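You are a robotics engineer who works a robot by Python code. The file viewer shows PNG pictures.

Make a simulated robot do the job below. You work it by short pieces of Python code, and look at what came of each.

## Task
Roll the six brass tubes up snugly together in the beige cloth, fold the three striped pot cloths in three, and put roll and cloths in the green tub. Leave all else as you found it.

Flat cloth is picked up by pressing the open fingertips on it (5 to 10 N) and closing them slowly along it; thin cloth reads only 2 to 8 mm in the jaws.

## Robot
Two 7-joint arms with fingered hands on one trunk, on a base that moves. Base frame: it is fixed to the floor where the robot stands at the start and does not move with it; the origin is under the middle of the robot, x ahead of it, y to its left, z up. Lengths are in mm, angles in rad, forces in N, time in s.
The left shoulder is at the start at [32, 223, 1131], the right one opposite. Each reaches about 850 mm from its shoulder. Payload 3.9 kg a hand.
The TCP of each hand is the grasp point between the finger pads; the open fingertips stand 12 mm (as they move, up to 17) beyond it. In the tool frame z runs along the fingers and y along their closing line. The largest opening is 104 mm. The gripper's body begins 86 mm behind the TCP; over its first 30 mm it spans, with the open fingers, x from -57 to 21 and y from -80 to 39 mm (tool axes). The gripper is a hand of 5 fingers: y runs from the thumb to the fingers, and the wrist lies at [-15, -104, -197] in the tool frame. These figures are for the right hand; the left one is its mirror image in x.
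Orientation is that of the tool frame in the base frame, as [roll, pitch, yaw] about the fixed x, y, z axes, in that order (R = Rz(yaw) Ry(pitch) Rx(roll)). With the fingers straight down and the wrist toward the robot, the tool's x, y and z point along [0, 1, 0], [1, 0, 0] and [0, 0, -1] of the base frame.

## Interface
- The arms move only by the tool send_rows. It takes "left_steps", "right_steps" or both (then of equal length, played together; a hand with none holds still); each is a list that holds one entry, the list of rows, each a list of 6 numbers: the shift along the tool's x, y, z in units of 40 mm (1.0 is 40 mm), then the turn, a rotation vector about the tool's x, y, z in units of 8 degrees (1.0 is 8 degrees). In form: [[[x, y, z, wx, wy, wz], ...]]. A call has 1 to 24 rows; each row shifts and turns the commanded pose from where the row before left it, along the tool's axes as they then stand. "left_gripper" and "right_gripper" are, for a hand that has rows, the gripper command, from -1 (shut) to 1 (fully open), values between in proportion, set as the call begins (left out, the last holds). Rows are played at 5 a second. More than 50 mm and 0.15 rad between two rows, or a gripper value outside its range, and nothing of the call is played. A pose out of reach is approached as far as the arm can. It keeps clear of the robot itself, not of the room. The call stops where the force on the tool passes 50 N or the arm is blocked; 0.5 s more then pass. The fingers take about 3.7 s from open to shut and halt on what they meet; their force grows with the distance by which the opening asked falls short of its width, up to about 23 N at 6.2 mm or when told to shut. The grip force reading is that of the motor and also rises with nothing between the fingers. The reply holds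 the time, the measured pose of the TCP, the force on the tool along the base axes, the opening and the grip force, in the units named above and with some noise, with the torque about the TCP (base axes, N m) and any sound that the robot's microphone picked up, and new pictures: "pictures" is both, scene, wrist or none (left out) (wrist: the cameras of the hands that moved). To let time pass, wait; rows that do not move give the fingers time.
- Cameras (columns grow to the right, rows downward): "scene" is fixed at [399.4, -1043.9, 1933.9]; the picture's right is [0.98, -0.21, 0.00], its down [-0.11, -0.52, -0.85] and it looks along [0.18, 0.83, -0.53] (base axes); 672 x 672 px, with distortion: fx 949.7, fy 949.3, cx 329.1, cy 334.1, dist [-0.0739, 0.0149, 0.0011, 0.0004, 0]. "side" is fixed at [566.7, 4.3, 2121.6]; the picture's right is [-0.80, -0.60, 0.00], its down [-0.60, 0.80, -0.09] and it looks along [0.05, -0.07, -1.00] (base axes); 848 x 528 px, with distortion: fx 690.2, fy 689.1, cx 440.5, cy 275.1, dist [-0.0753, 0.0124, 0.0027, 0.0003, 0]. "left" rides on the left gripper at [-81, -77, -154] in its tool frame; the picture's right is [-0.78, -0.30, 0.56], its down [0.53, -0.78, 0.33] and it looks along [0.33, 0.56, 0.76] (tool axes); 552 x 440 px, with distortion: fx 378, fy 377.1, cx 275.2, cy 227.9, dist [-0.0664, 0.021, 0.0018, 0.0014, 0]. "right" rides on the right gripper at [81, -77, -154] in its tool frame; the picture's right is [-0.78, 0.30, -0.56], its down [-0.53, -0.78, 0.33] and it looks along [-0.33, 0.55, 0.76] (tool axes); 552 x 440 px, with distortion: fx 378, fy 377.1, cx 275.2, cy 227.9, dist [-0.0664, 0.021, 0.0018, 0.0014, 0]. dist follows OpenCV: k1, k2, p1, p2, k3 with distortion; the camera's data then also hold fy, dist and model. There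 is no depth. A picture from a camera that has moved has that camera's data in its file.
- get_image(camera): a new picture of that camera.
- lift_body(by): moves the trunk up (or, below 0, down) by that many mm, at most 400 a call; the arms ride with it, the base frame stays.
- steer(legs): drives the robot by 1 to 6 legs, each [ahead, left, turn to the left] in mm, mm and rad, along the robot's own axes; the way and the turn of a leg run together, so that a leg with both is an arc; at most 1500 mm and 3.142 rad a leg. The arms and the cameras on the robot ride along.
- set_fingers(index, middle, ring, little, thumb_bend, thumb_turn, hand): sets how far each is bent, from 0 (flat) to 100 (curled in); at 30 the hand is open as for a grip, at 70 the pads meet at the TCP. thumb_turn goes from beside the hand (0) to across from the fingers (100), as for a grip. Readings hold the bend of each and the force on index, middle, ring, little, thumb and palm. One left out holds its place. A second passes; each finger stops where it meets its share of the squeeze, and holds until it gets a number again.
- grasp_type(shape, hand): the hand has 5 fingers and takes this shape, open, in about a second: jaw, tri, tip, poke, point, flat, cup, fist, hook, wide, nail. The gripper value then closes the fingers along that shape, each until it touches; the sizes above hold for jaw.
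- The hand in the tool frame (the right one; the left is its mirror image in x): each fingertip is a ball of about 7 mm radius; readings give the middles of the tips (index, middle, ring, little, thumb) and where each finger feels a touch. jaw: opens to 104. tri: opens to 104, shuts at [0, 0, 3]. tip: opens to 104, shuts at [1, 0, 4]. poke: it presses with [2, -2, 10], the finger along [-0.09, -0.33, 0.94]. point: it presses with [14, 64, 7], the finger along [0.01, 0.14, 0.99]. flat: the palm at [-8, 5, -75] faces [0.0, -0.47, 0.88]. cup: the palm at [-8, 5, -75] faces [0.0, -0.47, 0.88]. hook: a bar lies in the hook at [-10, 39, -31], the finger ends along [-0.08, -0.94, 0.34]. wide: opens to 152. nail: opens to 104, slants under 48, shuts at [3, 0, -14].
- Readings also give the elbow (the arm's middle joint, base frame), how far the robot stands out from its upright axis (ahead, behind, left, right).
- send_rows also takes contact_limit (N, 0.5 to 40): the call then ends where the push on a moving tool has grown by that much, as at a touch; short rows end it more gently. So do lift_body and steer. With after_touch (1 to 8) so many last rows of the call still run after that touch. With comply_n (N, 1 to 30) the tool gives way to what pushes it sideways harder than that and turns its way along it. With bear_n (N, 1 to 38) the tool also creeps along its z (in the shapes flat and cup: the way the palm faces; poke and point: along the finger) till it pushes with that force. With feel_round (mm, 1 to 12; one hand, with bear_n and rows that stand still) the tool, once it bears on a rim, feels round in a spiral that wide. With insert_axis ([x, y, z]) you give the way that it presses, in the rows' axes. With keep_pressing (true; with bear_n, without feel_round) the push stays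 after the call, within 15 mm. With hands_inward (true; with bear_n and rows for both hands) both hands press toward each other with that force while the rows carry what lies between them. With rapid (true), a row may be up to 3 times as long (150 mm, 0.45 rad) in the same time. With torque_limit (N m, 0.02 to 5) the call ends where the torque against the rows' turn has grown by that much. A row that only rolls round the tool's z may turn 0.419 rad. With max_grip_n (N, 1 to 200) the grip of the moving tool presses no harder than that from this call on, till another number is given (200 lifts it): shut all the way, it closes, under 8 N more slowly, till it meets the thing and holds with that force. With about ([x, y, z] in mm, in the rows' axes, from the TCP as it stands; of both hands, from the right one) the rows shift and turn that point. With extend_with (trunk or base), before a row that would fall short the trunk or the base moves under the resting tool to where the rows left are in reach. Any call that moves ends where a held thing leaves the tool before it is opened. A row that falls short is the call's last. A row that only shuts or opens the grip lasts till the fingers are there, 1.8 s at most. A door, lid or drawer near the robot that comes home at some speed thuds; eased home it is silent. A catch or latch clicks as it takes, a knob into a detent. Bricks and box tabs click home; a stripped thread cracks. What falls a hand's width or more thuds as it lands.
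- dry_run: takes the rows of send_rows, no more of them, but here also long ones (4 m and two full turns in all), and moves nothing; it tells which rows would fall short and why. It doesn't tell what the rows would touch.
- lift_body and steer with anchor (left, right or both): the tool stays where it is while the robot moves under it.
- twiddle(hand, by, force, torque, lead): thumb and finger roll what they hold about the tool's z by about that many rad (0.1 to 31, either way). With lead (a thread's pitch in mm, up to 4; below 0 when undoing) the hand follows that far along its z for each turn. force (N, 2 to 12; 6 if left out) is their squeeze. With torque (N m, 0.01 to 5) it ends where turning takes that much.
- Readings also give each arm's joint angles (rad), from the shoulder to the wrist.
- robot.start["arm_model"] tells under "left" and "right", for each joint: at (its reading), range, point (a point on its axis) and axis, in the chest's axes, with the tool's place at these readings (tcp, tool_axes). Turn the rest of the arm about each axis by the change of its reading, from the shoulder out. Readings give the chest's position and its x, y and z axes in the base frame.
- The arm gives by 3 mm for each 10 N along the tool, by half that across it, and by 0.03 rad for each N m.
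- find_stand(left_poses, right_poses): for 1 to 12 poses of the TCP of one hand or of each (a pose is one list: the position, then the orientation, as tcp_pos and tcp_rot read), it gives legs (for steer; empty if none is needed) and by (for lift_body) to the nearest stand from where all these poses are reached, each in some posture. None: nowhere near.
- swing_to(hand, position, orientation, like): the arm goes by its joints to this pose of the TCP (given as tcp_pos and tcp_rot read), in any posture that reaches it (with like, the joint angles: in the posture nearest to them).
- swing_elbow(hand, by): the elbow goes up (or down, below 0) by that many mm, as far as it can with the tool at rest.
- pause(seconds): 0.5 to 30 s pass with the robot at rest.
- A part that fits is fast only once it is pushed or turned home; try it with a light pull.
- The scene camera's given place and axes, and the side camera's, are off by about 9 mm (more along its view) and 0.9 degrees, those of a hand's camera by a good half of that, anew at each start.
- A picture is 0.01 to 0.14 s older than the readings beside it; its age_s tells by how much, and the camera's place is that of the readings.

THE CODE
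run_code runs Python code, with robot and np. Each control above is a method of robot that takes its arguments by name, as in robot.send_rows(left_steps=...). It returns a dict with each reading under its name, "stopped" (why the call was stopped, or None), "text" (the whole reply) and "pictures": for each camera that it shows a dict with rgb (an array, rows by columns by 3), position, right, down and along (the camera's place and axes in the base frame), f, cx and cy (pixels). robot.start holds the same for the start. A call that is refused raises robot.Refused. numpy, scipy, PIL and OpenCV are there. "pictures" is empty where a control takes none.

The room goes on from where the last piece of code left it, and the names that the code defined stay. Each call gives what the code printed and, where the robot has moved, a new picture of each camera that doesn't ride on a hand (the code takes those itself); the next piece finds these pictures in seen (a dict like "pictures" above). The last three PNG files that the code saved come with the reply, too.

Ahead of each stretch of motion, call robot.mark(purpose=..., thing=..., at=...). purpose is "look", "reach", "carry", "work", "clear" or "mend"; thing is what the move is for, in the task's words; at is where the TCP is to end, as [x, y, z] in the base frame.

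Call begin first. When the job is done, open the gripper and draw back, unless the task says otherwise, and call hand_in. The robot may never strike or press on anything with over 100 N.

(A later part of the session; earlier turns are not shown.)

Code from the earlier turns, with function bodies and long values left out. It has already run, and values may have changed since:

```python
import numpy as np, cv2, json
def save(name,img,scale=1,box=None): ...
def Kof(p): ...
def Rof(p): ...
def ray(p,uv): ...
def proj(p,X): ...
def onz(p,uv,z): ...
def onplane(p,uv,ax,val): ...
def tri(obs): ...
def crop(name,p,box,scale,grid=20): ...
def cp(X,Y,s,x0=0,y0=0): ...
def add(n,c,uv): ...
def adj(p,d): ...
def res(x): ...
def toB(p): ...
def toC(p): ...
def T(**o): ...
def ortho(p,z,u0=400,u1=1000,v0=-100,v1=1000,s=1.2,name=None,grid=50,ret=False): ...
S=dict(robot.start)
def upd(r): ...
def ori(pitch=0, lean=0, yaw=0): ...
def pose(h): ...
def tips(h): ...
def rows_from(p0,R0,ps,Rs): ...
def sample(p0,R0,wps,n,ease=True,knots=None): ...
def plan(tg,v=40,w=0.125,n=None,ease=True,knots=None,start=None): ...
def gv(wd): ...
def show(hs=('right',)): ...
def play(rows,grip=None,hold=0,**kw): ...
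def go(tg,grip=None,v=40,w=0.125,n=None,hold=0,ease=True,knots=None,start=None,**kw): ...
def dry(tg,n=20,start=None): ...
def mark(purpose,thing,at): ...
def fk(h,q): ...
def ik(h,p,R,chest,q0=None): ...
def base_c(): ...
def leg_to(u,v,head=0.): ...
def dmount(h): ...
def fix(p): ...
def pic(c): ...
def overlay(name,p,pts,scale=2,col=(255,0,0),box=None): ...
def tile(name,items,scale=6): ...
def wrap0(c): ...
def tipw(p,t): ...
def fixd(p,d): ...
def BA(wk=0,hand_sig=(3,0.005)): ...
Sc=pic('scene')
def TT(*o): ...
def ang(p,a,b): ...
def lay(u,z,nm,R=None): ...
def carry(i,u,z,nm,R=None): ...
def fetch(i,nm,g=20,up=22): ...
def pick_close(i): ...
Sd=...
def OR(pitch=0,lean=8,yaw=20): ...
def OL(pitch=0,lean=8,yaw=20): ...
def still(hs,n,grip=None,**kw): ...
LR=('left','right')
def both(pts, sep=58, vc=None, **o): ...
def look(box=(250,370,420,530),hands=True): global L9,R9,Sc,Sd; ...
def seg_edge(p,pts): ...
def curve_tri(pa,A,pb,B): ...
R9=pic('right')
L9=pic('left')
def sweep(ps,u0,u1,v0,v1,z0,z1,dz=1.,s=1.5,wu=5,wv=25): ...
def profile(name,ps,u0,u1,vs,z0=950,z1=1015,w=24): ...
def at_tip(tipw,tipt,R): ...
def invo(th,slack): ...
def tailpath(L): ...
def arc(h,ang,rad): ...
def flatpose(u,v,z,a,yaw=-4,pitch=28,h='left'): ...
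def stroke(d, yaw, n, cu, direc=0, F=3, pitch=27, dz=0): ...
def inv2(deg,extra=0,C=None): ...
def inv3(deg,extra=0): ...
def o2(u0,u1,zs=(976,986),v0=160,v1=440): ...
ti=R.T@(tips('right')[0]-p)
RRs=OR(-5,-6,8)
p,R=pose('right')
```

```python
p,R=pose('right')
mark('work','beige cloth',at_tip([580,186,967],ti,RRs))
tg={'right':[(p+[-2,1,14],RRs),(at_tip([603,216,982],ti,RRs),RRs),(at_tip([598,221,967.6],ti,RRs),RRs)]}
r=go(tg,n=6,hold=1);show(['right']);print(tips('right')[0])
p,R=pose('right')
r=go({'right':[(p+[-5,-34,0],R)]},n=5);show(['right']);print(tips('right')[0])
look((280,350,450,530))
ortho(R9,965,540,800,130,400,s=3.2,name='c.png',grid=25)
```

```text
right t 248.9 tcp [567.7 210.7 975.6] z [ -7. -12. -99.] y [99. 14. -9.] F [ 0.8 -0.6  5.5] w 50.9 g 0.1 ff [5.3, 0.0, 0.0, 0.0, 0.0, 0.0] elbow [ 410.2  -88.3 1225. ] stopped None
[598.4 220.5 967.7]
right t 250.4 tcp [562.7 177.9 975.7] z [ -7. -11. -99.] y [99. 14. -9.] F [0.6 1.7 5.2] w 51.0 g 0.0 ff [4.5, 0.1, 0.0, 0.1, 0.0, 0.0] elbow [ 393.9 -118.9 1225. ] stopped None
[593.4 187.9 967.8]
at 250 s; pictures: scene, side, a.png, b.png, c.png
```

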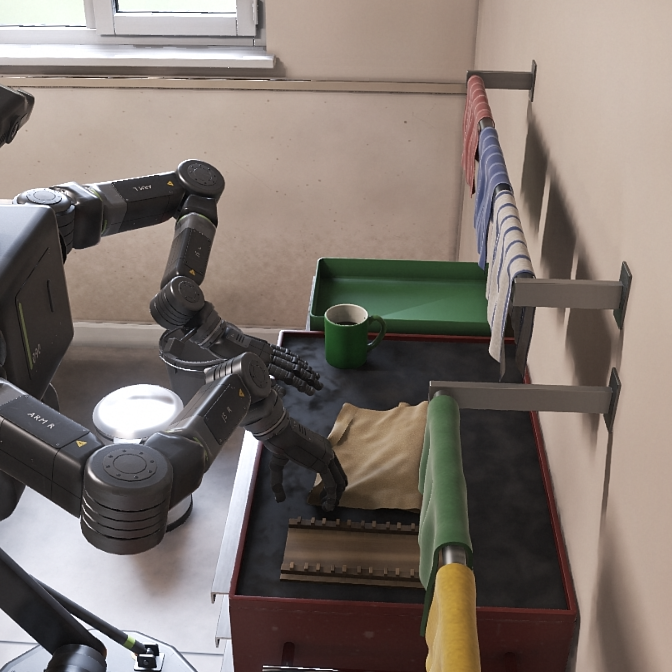

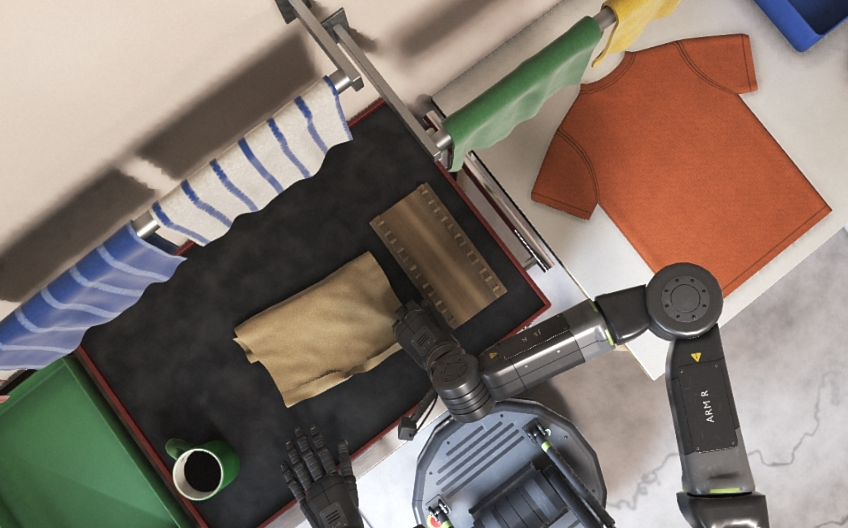

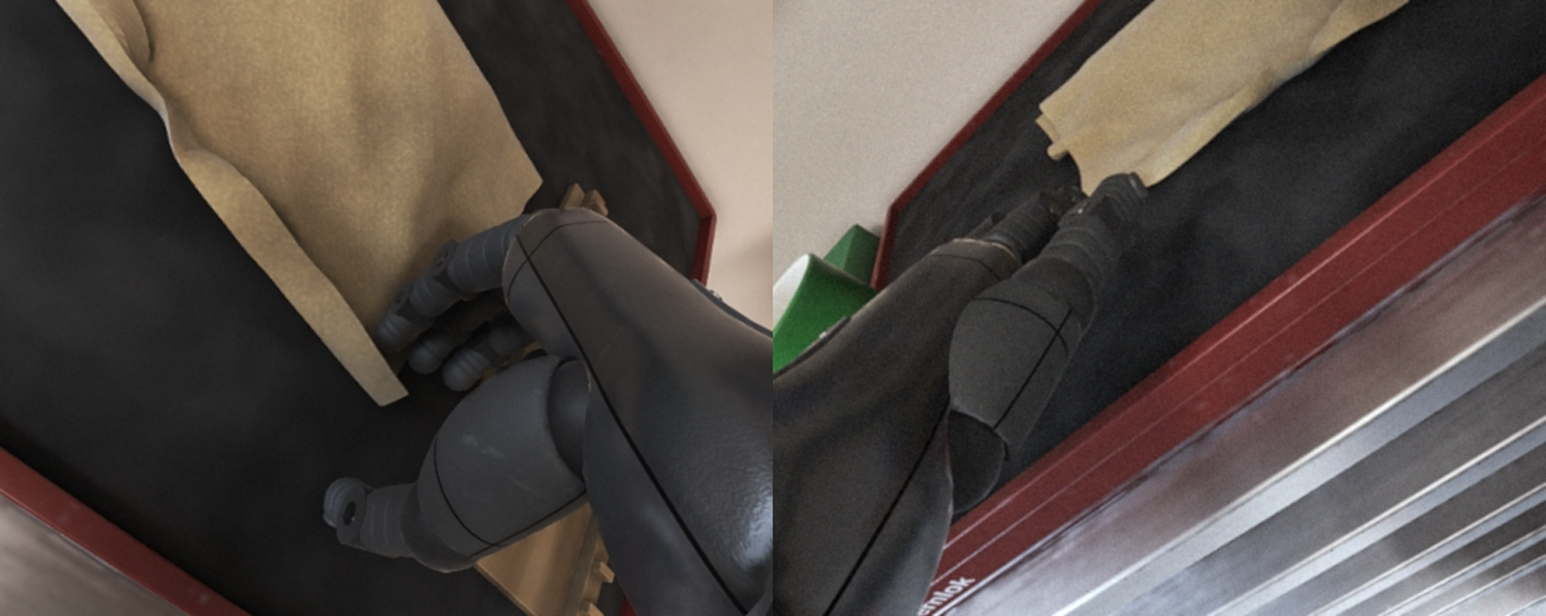

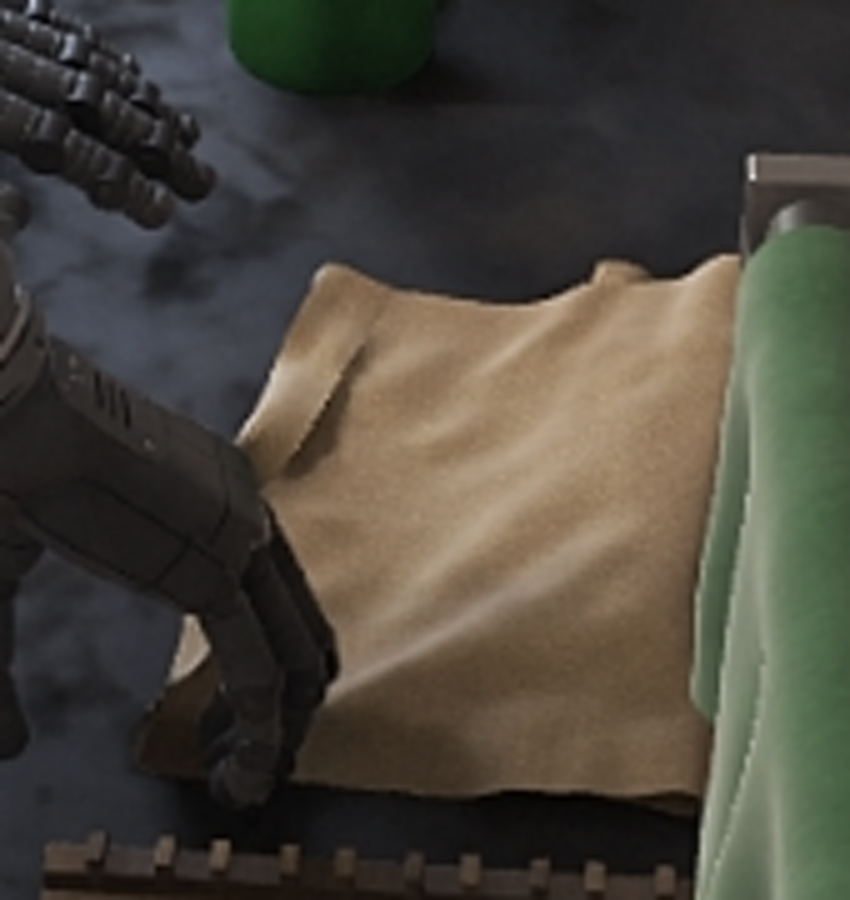

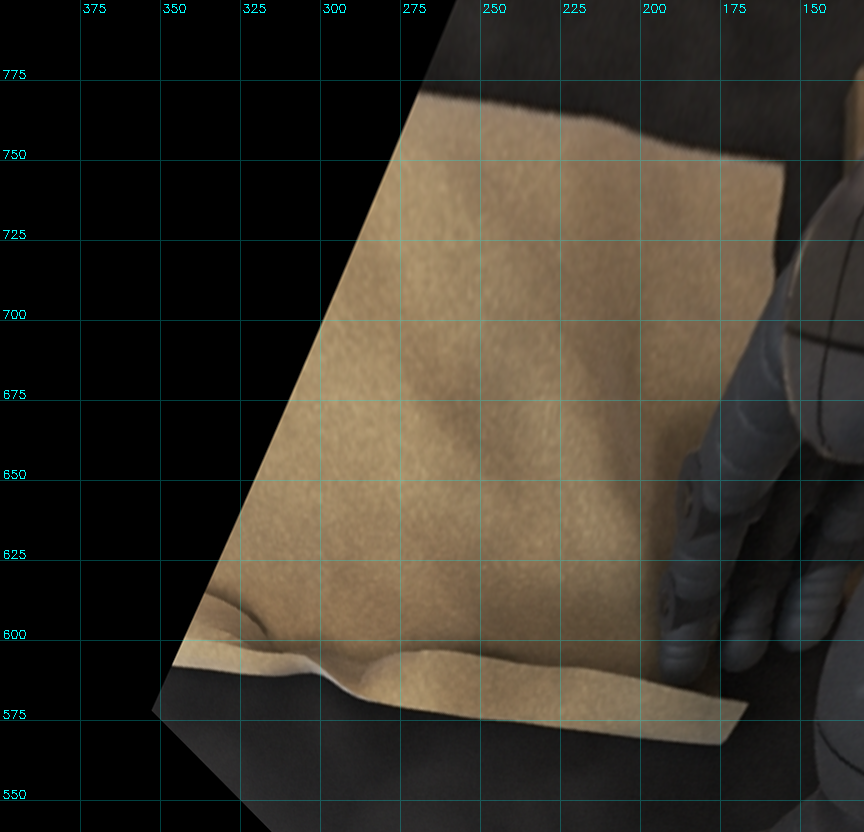

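```python
RcR=ori(2,-2,6);RcL=ori(2,2,-8)
print(np.round(OR(2,2,6)-RcR,3).any(),np.round(OL(2,2,8)-RcL,3).any())
thR=np.array([0.4,-22.5,2.6]);thL=thR*[-1,1,1]
GR=at_tip([665.5,200.5,968.5],thR,RcR);GL=at_tip([692,401,968.5],thL,RcL)
print(GR,GL,GR+RcR@[6,20.5,4],GL+RcL@[-6,20.5,4])
p,R=pose('right');pl,Rl=pose('left')
mark('reach','beige cloth',GR)
tg={'right':[(p+[0,2,20],R),([610,195,1015],OR(0,0,7))],'left':[(pl+[15,-2,25],Rl),([545,412,1022],ori(5,1,-7))]}
r=go(tg,n=5)
r=upd(robot.grasp_type(shape='jaw',hand='left'))
tg={'right':[(GR+[-25,0,45],RcR),(GR+[0,0,32],RcR)],'left':[(GL+[-45,3,50],RcL),(GL+[0,0,32],RcL)]}
dry(tg,n=12)
r=go(tg,{'right':28,'left':28},n=12);show(LR);print(tips('left'),tips('right'))
look((280,350,450,530))
o2(640,800,zs=(965,980),v0=150,v1=440)
```

```text
False False
[687.8 202.4 971.9] [714.2 398.4 971.9] [707.7 210.6 968.8] [733.8 389.4 968.8]
every row is in reach
left fingertips at the last pose, as now bent (base frame): [[847.0, 160.0, 1005.0], [856.0, 175.0, 1002.0], [864.0, 191.0, 1006.0], [867.0, 208.0, 1026.0], [743.0, 208.0, 1000.0]]
right fingertips at the last pose, as now bent (base frame): [[750.0, 10.0, 1001.0], [747.0, -7.0, 1002.0], [745.0, -23.0, 1004.0], [744.0, -38.0, 1016.0], [684.0, 15.0, 1000.0]]
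left t 256.7 tcp [ 713.6  398.4 1003.7] z [   2.   -4. -100.] y [ 99. -14.   3.] F [0.3 0.1 0.5] w 29.2 g 0.1 ff [0.0, 0.0, 0.0, 0.1, 0.1, 0.0] elbow [ 397.   649.7 1249. ] stopped None
right t 256.7 tcp [ 688.7  202.2 1004.2] z [   3.    4. -100.] y [99. 11.  4.] F [-0.   0.1  0. ] w 27.6 g 0.1 ff [0.0, 0.0, 0.0, 0.1, 0.0, 0.1] elbow [ 411.3  -84.9 1223.9] stopped None
[[ 733.8  388.8 1000.5]
 [ 735.6  405.6  999.9]
 [ 739.   423.1 1003.2]
 [ 743.   437.  1014.8]
 [ 692.   401.1 1000.3]] [[ 709.3  210.5 1000.6]
 [ 710.7  193.9 1000.2]
 [ 712.7  177.5 1004.8]
 [ 716.9  161.6 1016.1]
 [ 667.   199.8 1000.6]]
at 257 s; pictures: scene, side, a.png, b.png, c.png
```

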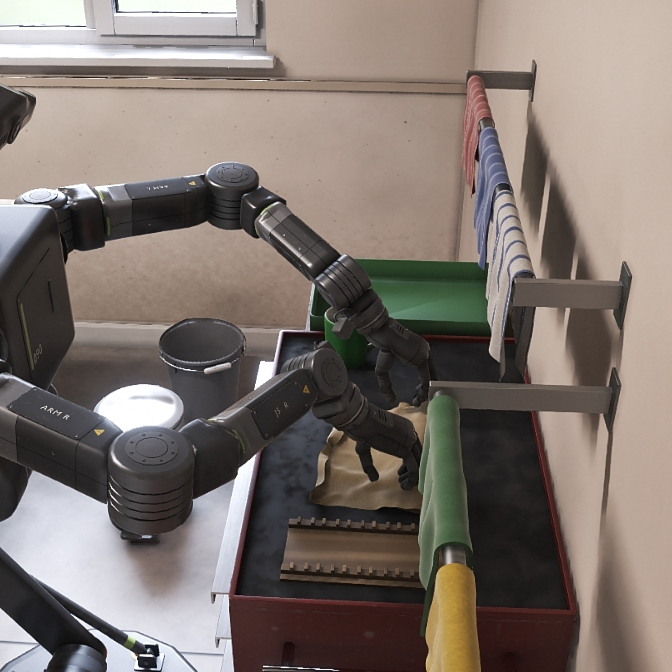

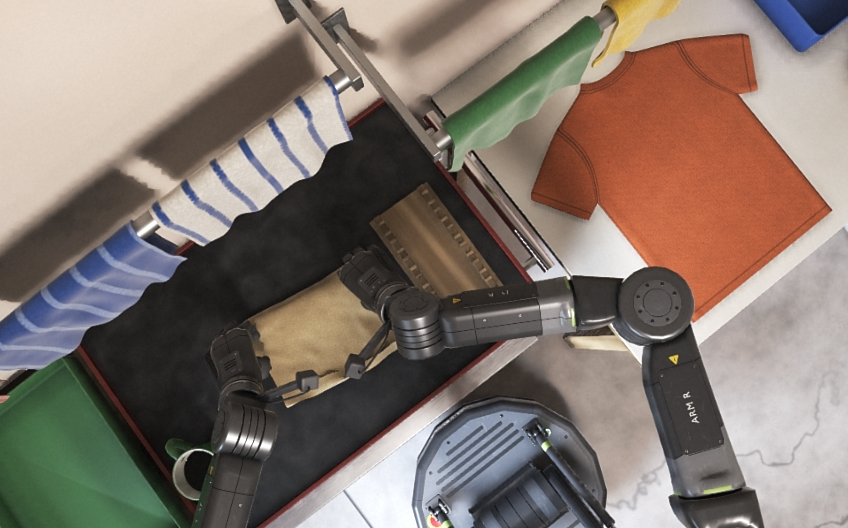

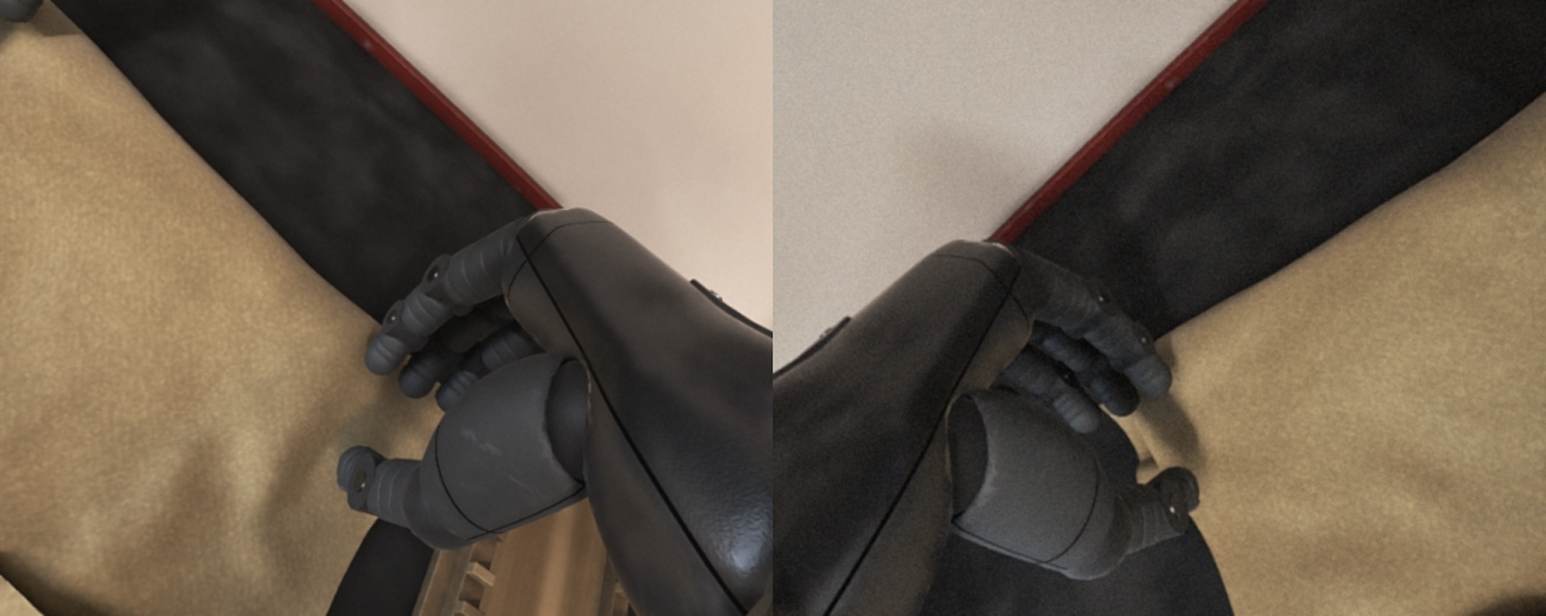

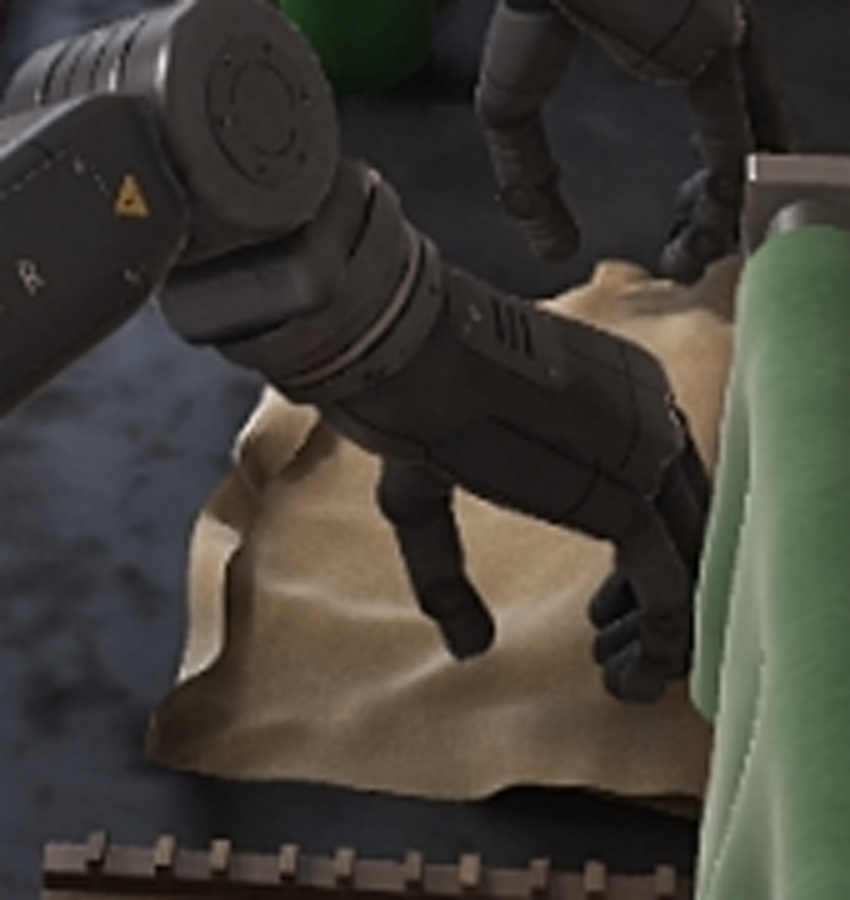

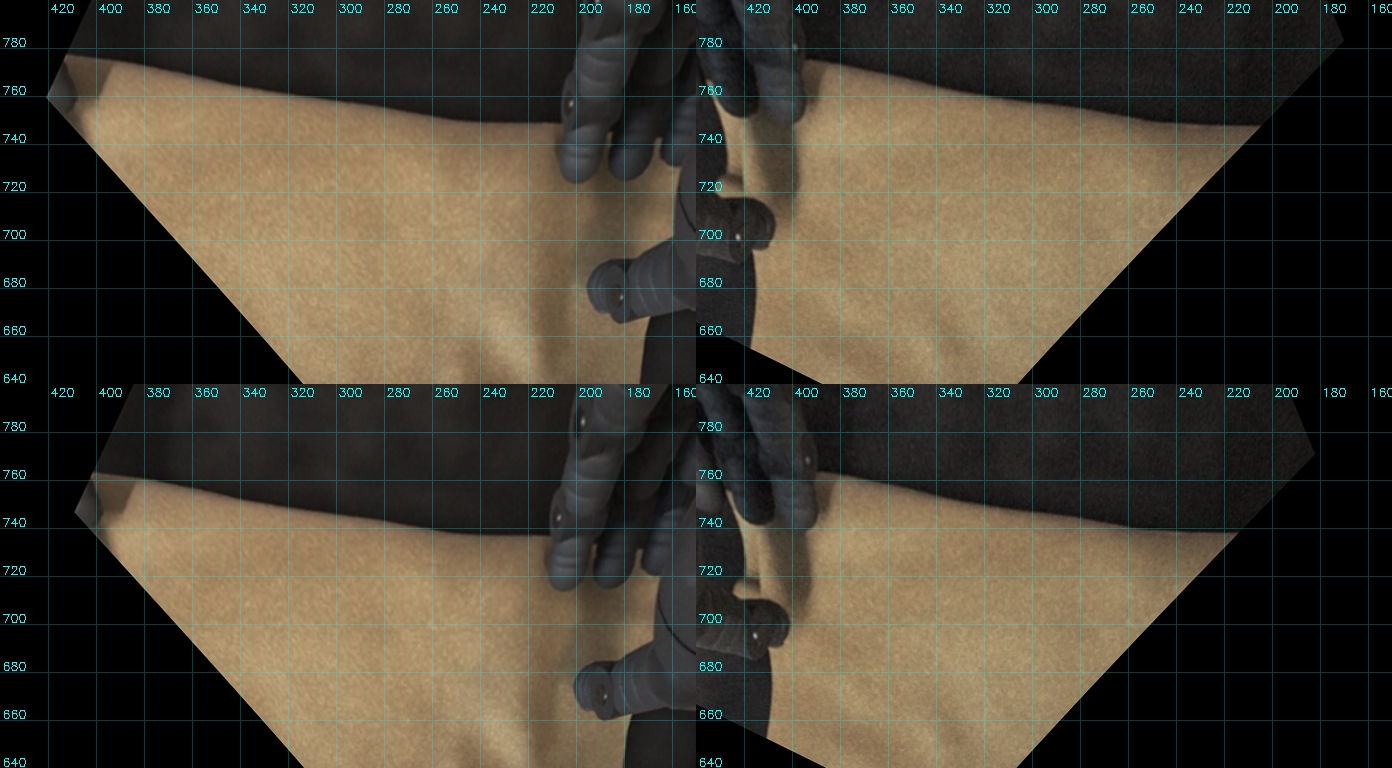

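```python
tg={'right':[(GR+[-2,0,4],RcR)],'left':[(GL+[-0.5,0,4],RcL)]}
r=go(tg,n=5,contact_limit=5);show(LR)
if not r['stopped']:
    r=still(LR,3,bear_n=6);show(LR)
print(tips('left'),tips('right'))
look((300,350,470,530))
```

```text
left t 259.1 tcp [713.6 398.2 976.2] z [   3.   -4. -100.] y [ 99. -14.   4.] F [0.2 0.1 0.8] w 29.4 g 0.0 ff [0.1, 0.0, 0.1, 0.0, 0.0, 0.0] elbow [ 397.6  647.7 1238. ] stopped None
right t 259.1 tcp [685.4 202.9 976.1] z [   3.    4. -100.] y [99. 11.  4.] F [-0.1  0.3  0.3] w 27.6 g 0.0 ff [0.0, 0.0, 0.1, 0.0, 0.1, 0.0] elbow [ 410.8  -82.9 1212.9] stopped None
left t 260.2 tcp [713.6 397.8 973. ] z [   3.   -4. -100.] y [ 99. -14.   4.] F [0.  0.  4.7] w 29.4 g 0.1 ff [0.0, 0.0, 0.0, 0.1, 0.0, 0.0] elbow [ 398.1  645.8 1235. ] stopped None
right t 260.2 tcp [685.6 203.3 973.1] z [   3.    4. -100.] y [99. 11.  4.] F [-0.8 -0.1  7. ] w 28.3 g 0.0 ff [0.0, 0.0, 0.1, 0.0, 0.1, 0.0] elbow [ 410.5  -82.  1210. ] stopped None
[[733.8 388.3 970. ]
 [735.5 405.1 969.4]
 [739.  422.6 972.7]
 [742.8 436.5 984.3]
 [692.  400.6 969.4]] [[706.1 211.6 969.5]
 [707.5 195.  969.1]
 [709.6 178.6 973.7]
 [713.8 162.7 985. ]
 [663.9 200.9 969.5]]
at 260 s; pictures: scene, side, a.png, b.png
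```

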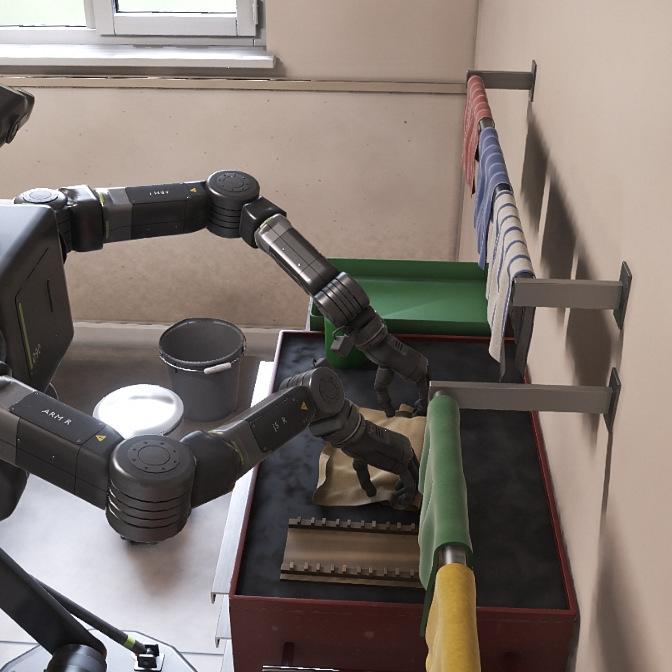

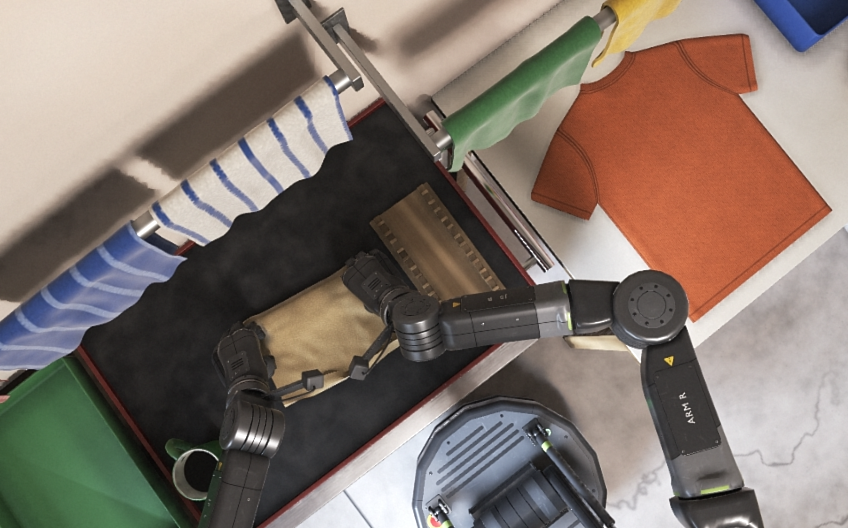

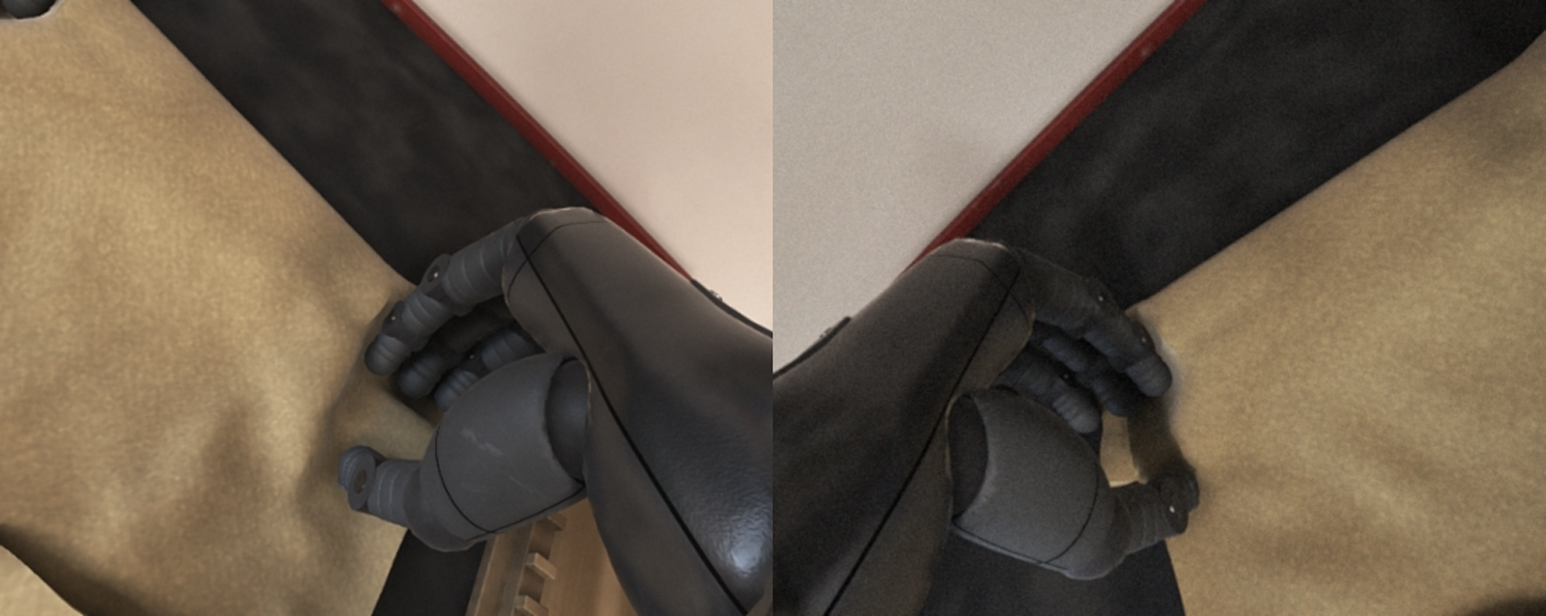

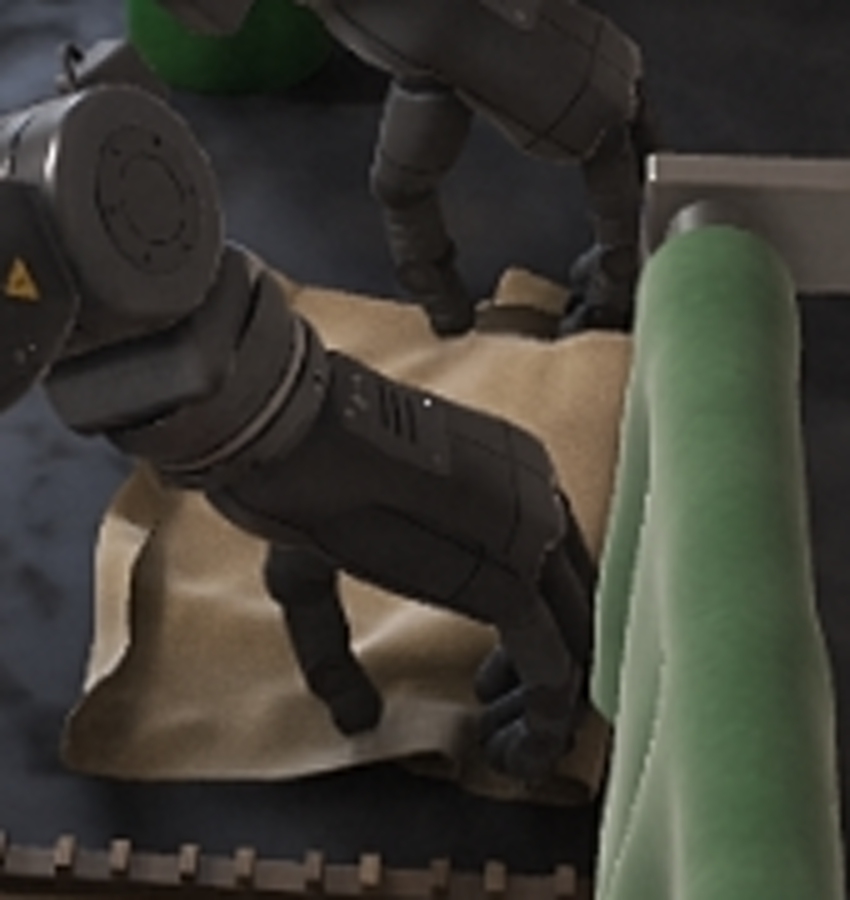

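```python
ortho(L9,964,660,770,350,450,s=7,name='a.png',grid=10)
ortho(R9,964,630,750,150,260,s=7,name='b.png',grid=10)
```

```text
at 260 s; pictures: a.png, b.png
```

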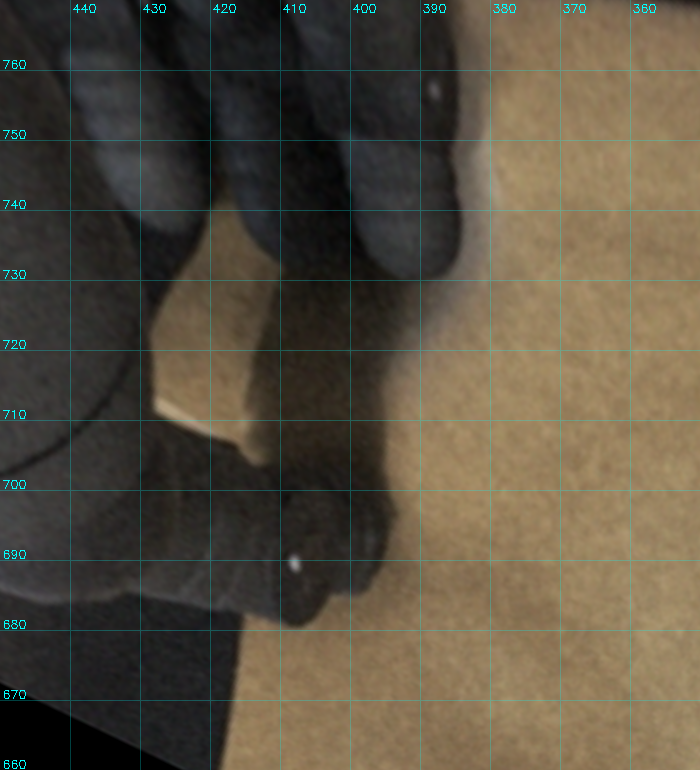

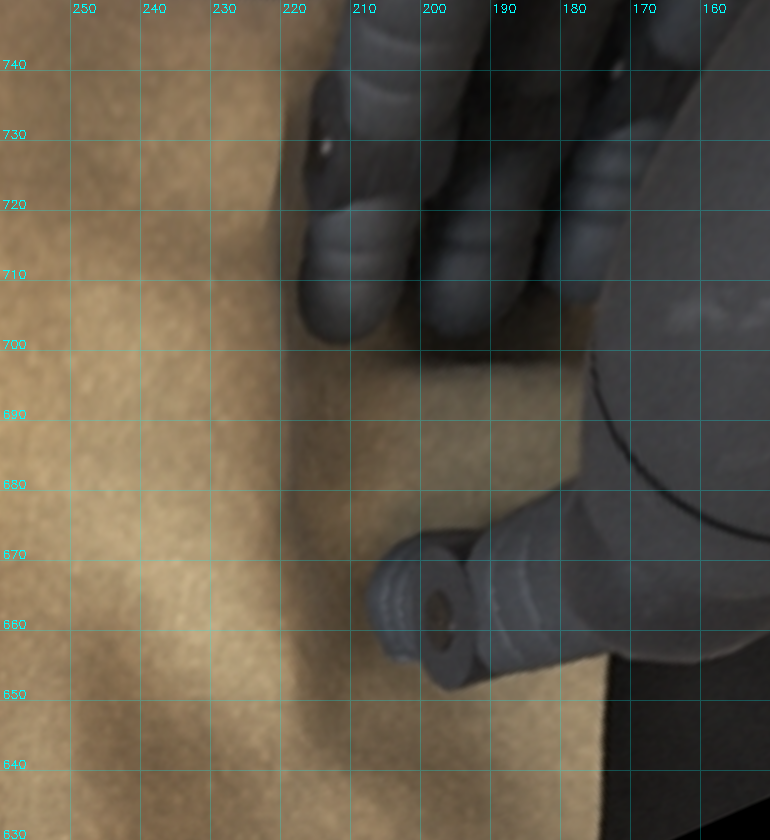

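```python
mark('work','beige cloth',(GR+GL)/2)
RcR=ori(4.5,-2,6);RcL=ori(4.5,2,-8)
pr=pose('right')[0];pl=pose('left')[0]
r=go({'right':[(pr-[0,0,0.6],RcR)],'left':[(pl-[0,0,0.9],RcL)]},n=1,hold=2,bear_n=7);show(LR);print(tips('left')[[0,1,4]],tips('right')[[0,1,4]])
pr,Rr=pose('right');pl,Rl=pose('left')
r=go({'right':[(pr+[6,-0.5,0],Rr)],'left':[(pl+[6,-0.8,0],Rl)]},{'left':0,'right':0},n=5,hold=3,bear_n=7,ease=False);show(LR);print(tips('left'),tips('right'))
look((300,350,470,530))
```

```text
left t 261.4 tcp [714.2 397.5 974.1] z [   7.   -5. -100.] y [ 99. -14.   8.] F [-0.8  0.5  7.5] w 29.2 g 0.0 ff [0.0, 0.0, 0.1, 0.0, 0.3, 0.1] elbow [ 396.   649.4 1233. ] stopped None
right t 261.4 tcp [685.2 203.3 974.1] z [   7.    5. -100.] y [99. 10.  7.] F [-0.9 -0.7  7.7] w 27.8 g 0.1 ff [0.1, 0.0, 0.1, 0.0, 0.3, 0.1] elbow [ 408.2  -84.7 1208. ] stopped None
[[733.7 387.3 971.9]
 [736.3 404.7 971.3]
 [692.7 400.2 969.6]] [[706.  211.6 971.3]
 [707.3 195.  970.8]
 [663.7 201.  969.7]]
left t 263.5 tcp [720.5 396.  973.7] z [   8.   -5. -100.] y [ 99. -14.   8.] F [ 0.5 -0.8  7.1] w 0.0 g 22.6 ff [0.0, 0.1, 0.0, 0.1, 0.0, 0.0] elbow [ 397.1  645.5 1232. ] stopped None
right t 263.5 tcp [691.7 203.8 973.4] z [   7.    5. -100.] y [99. 10.  8.] F [-0.5  1.2  5.7] w 0.0 g 22.9 ff [0.0, 0.0, 0.1, 0.0, 0.0, 0.0] elbow [ 409.5  -82.2 1207. ] stopped None
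[[725.1 389.9 969.3]
 [724.3 407.7 970. ]
 [724.4 423.8 972.6]
 [727.3 439.1 983.9]
 [711.9 396.  970.3]] [[695.3 210.1 970.2]
 [692.3 190.8 970.4]
 [694.6 176.9 972.2]
 [698.  161.7 983.1]
 [685.3 203.1 970.1]]
at 264 s; pictures: scene, side, a.png, b.png
```

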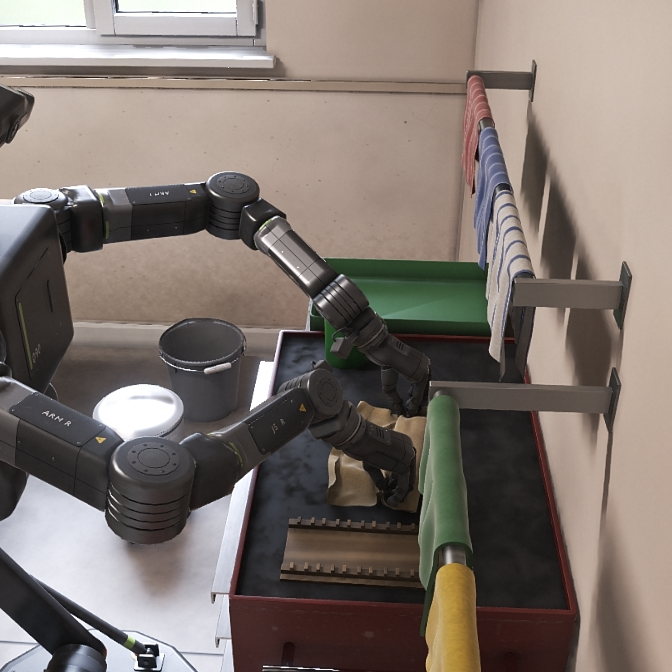

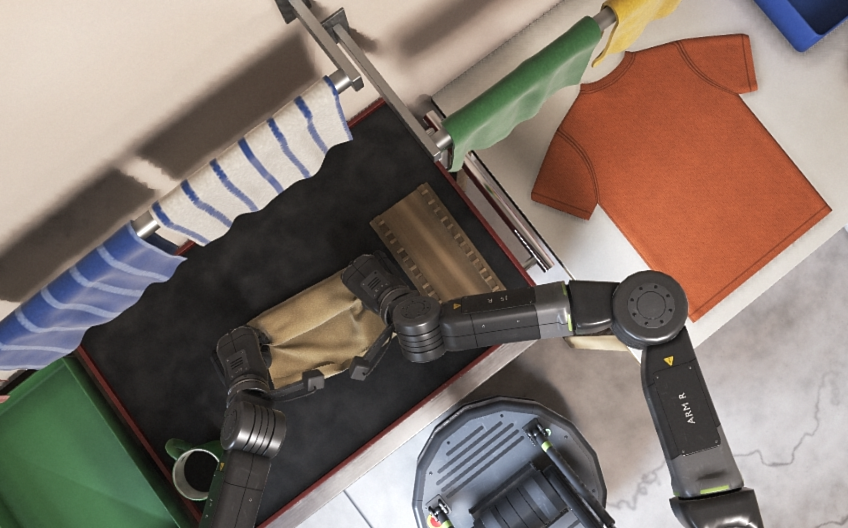

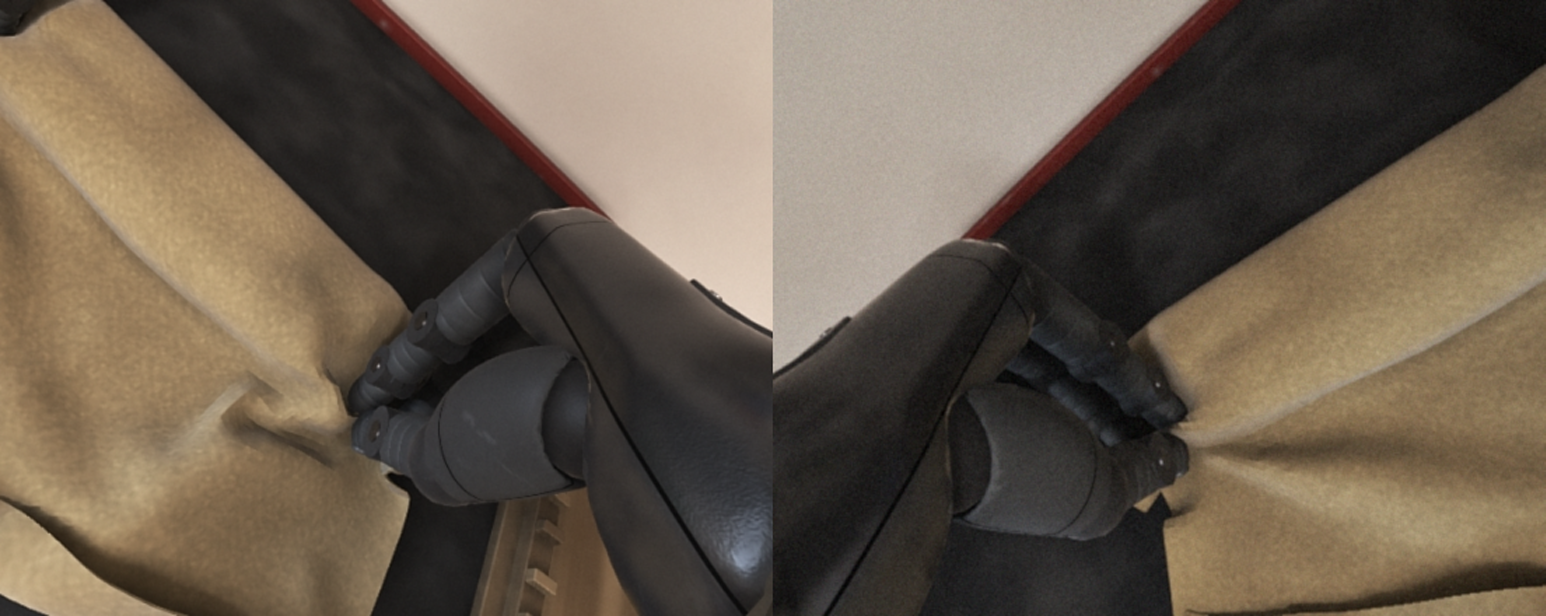

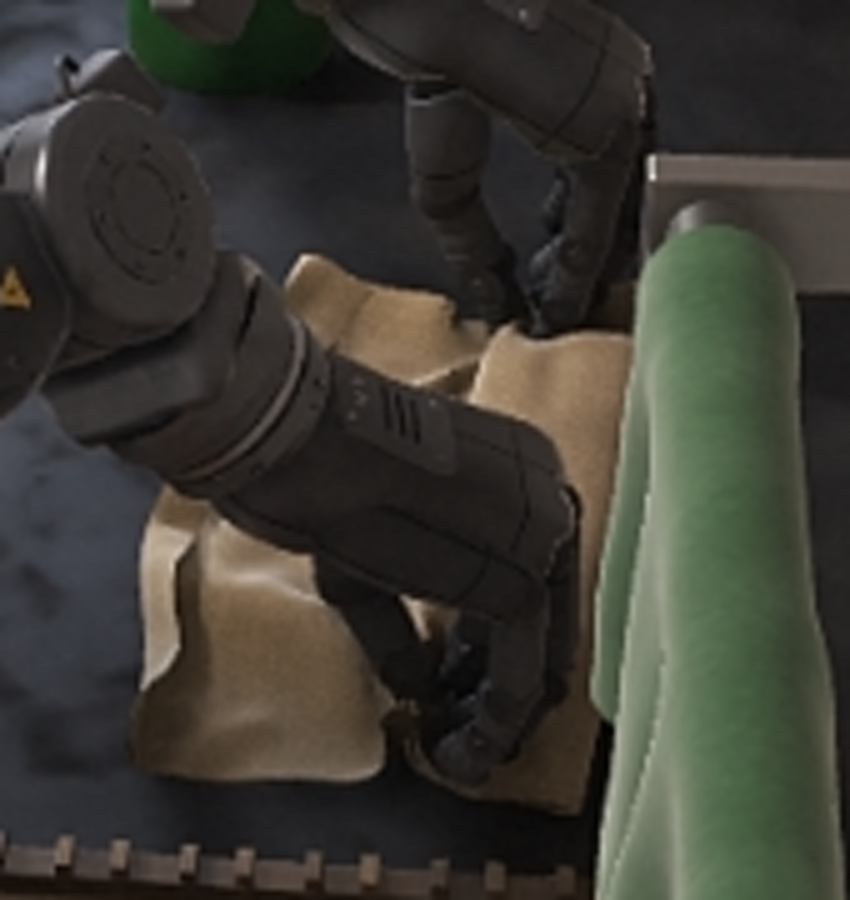

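```python
ortho(L9,964,660,770,350,450,s=7,name='a.png',grid=10)
crop('b.png',Sc,(350,460,425,520),13,grid=0)
crop('c.png',Sc,(365,385,430,430),14,grid=0)
```

```text
at 264 s; pictures: a.png, b.png, c.png
```

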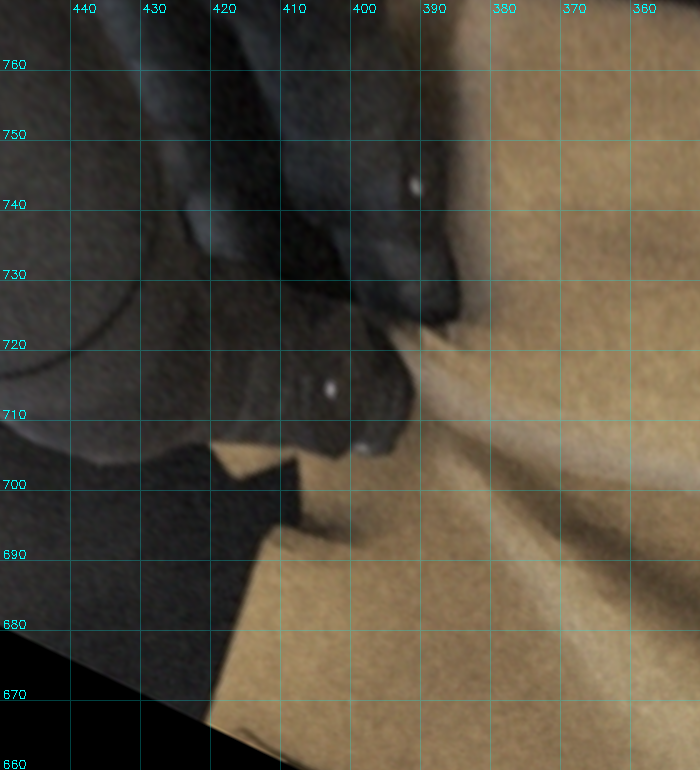

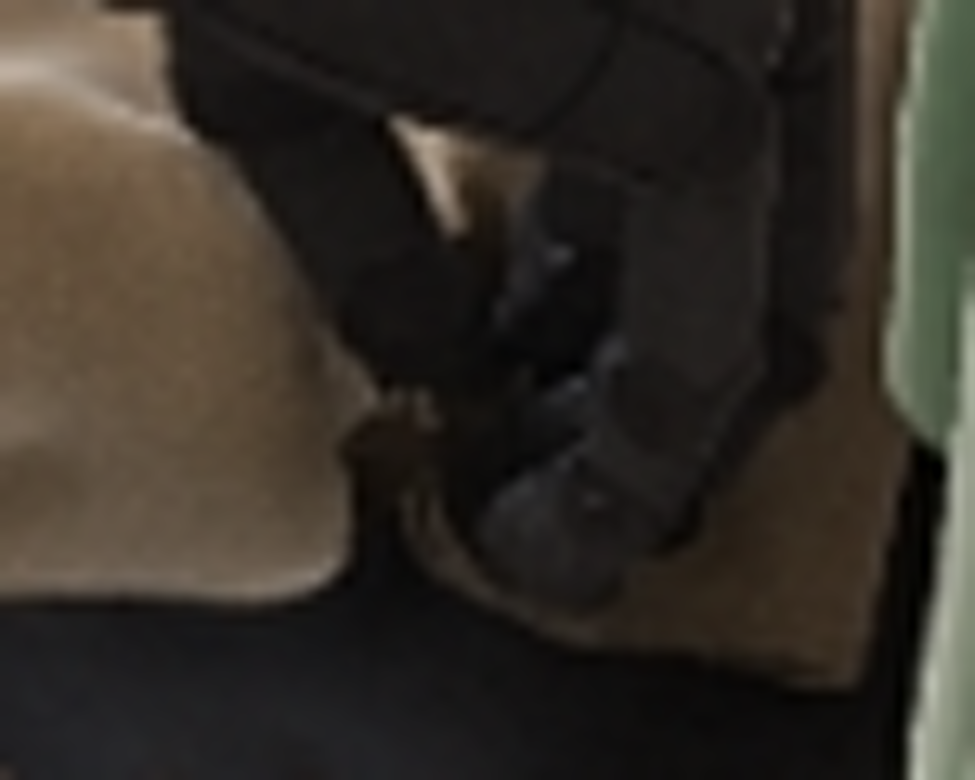

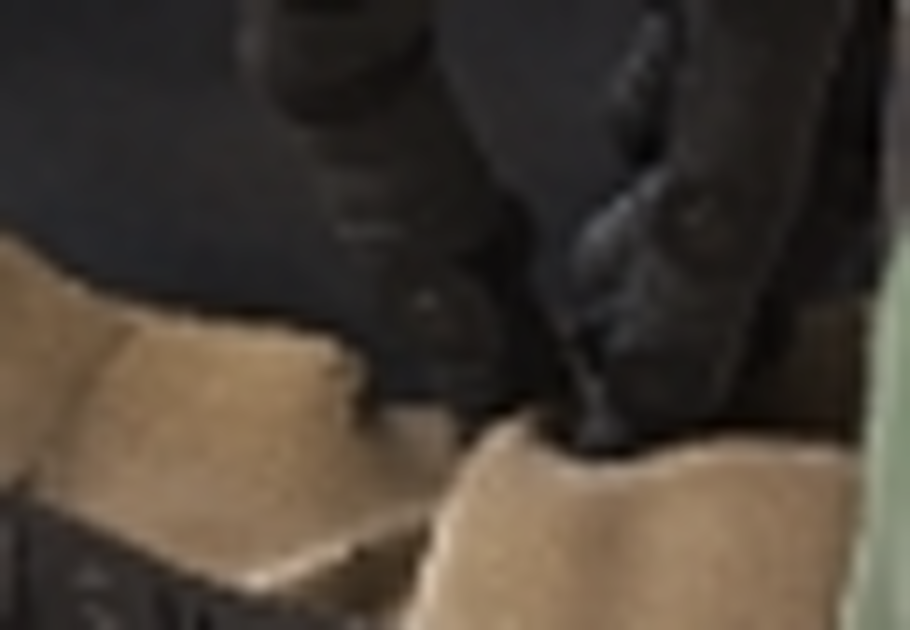

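```python
pr,Rr=pose('right');pl,Rl=pose('left');PR0,PL0=pr.copy(),pl.copy()
mark('work','beige cloth',(pr+pl)/2+[0,0,20])
r=go({'right':[(pr+[2,-1,20],Rr)],'left':[(pl+[2,0.5,20],Rl)]},n=5,hold=2);show(LR);print(S['left_mean force'],S['right_mean force'])
look((300,350,470,530))
ortho(L9,980,660,770,350,450,s=7,name='c.png',grid=10)
```

```text
left t 265.3 tcp [722.5 397.1 989.5] z [   7.   -5. -100.] y [ 99. -14.   8.] F [ 0.1 -0.1  0.3] w 0.0 g 23.1 ff [0.0, 0.0, 0.1, 0.1, 0.1, 0.0] elbow [ 397.6  647.7 1239. ] stopped None
right t 265.3 tcp [693.6 201.6 989.9] z [   7.    5. -100.] y [99. 10.  8.] F [-2.   0.1 -0.7] w 0.0 g 23.4 ff [0.0, 0.0, 0.0, 0.0, 0.0, 0.0] elbow [ 409.3  -85.4 1215. ] stopped None
[0.04, -0.27, 0.37] [0.08, 0.25, -0.33]
at 266 s; pictures: scene, side, a.png, b.png, c.png
```

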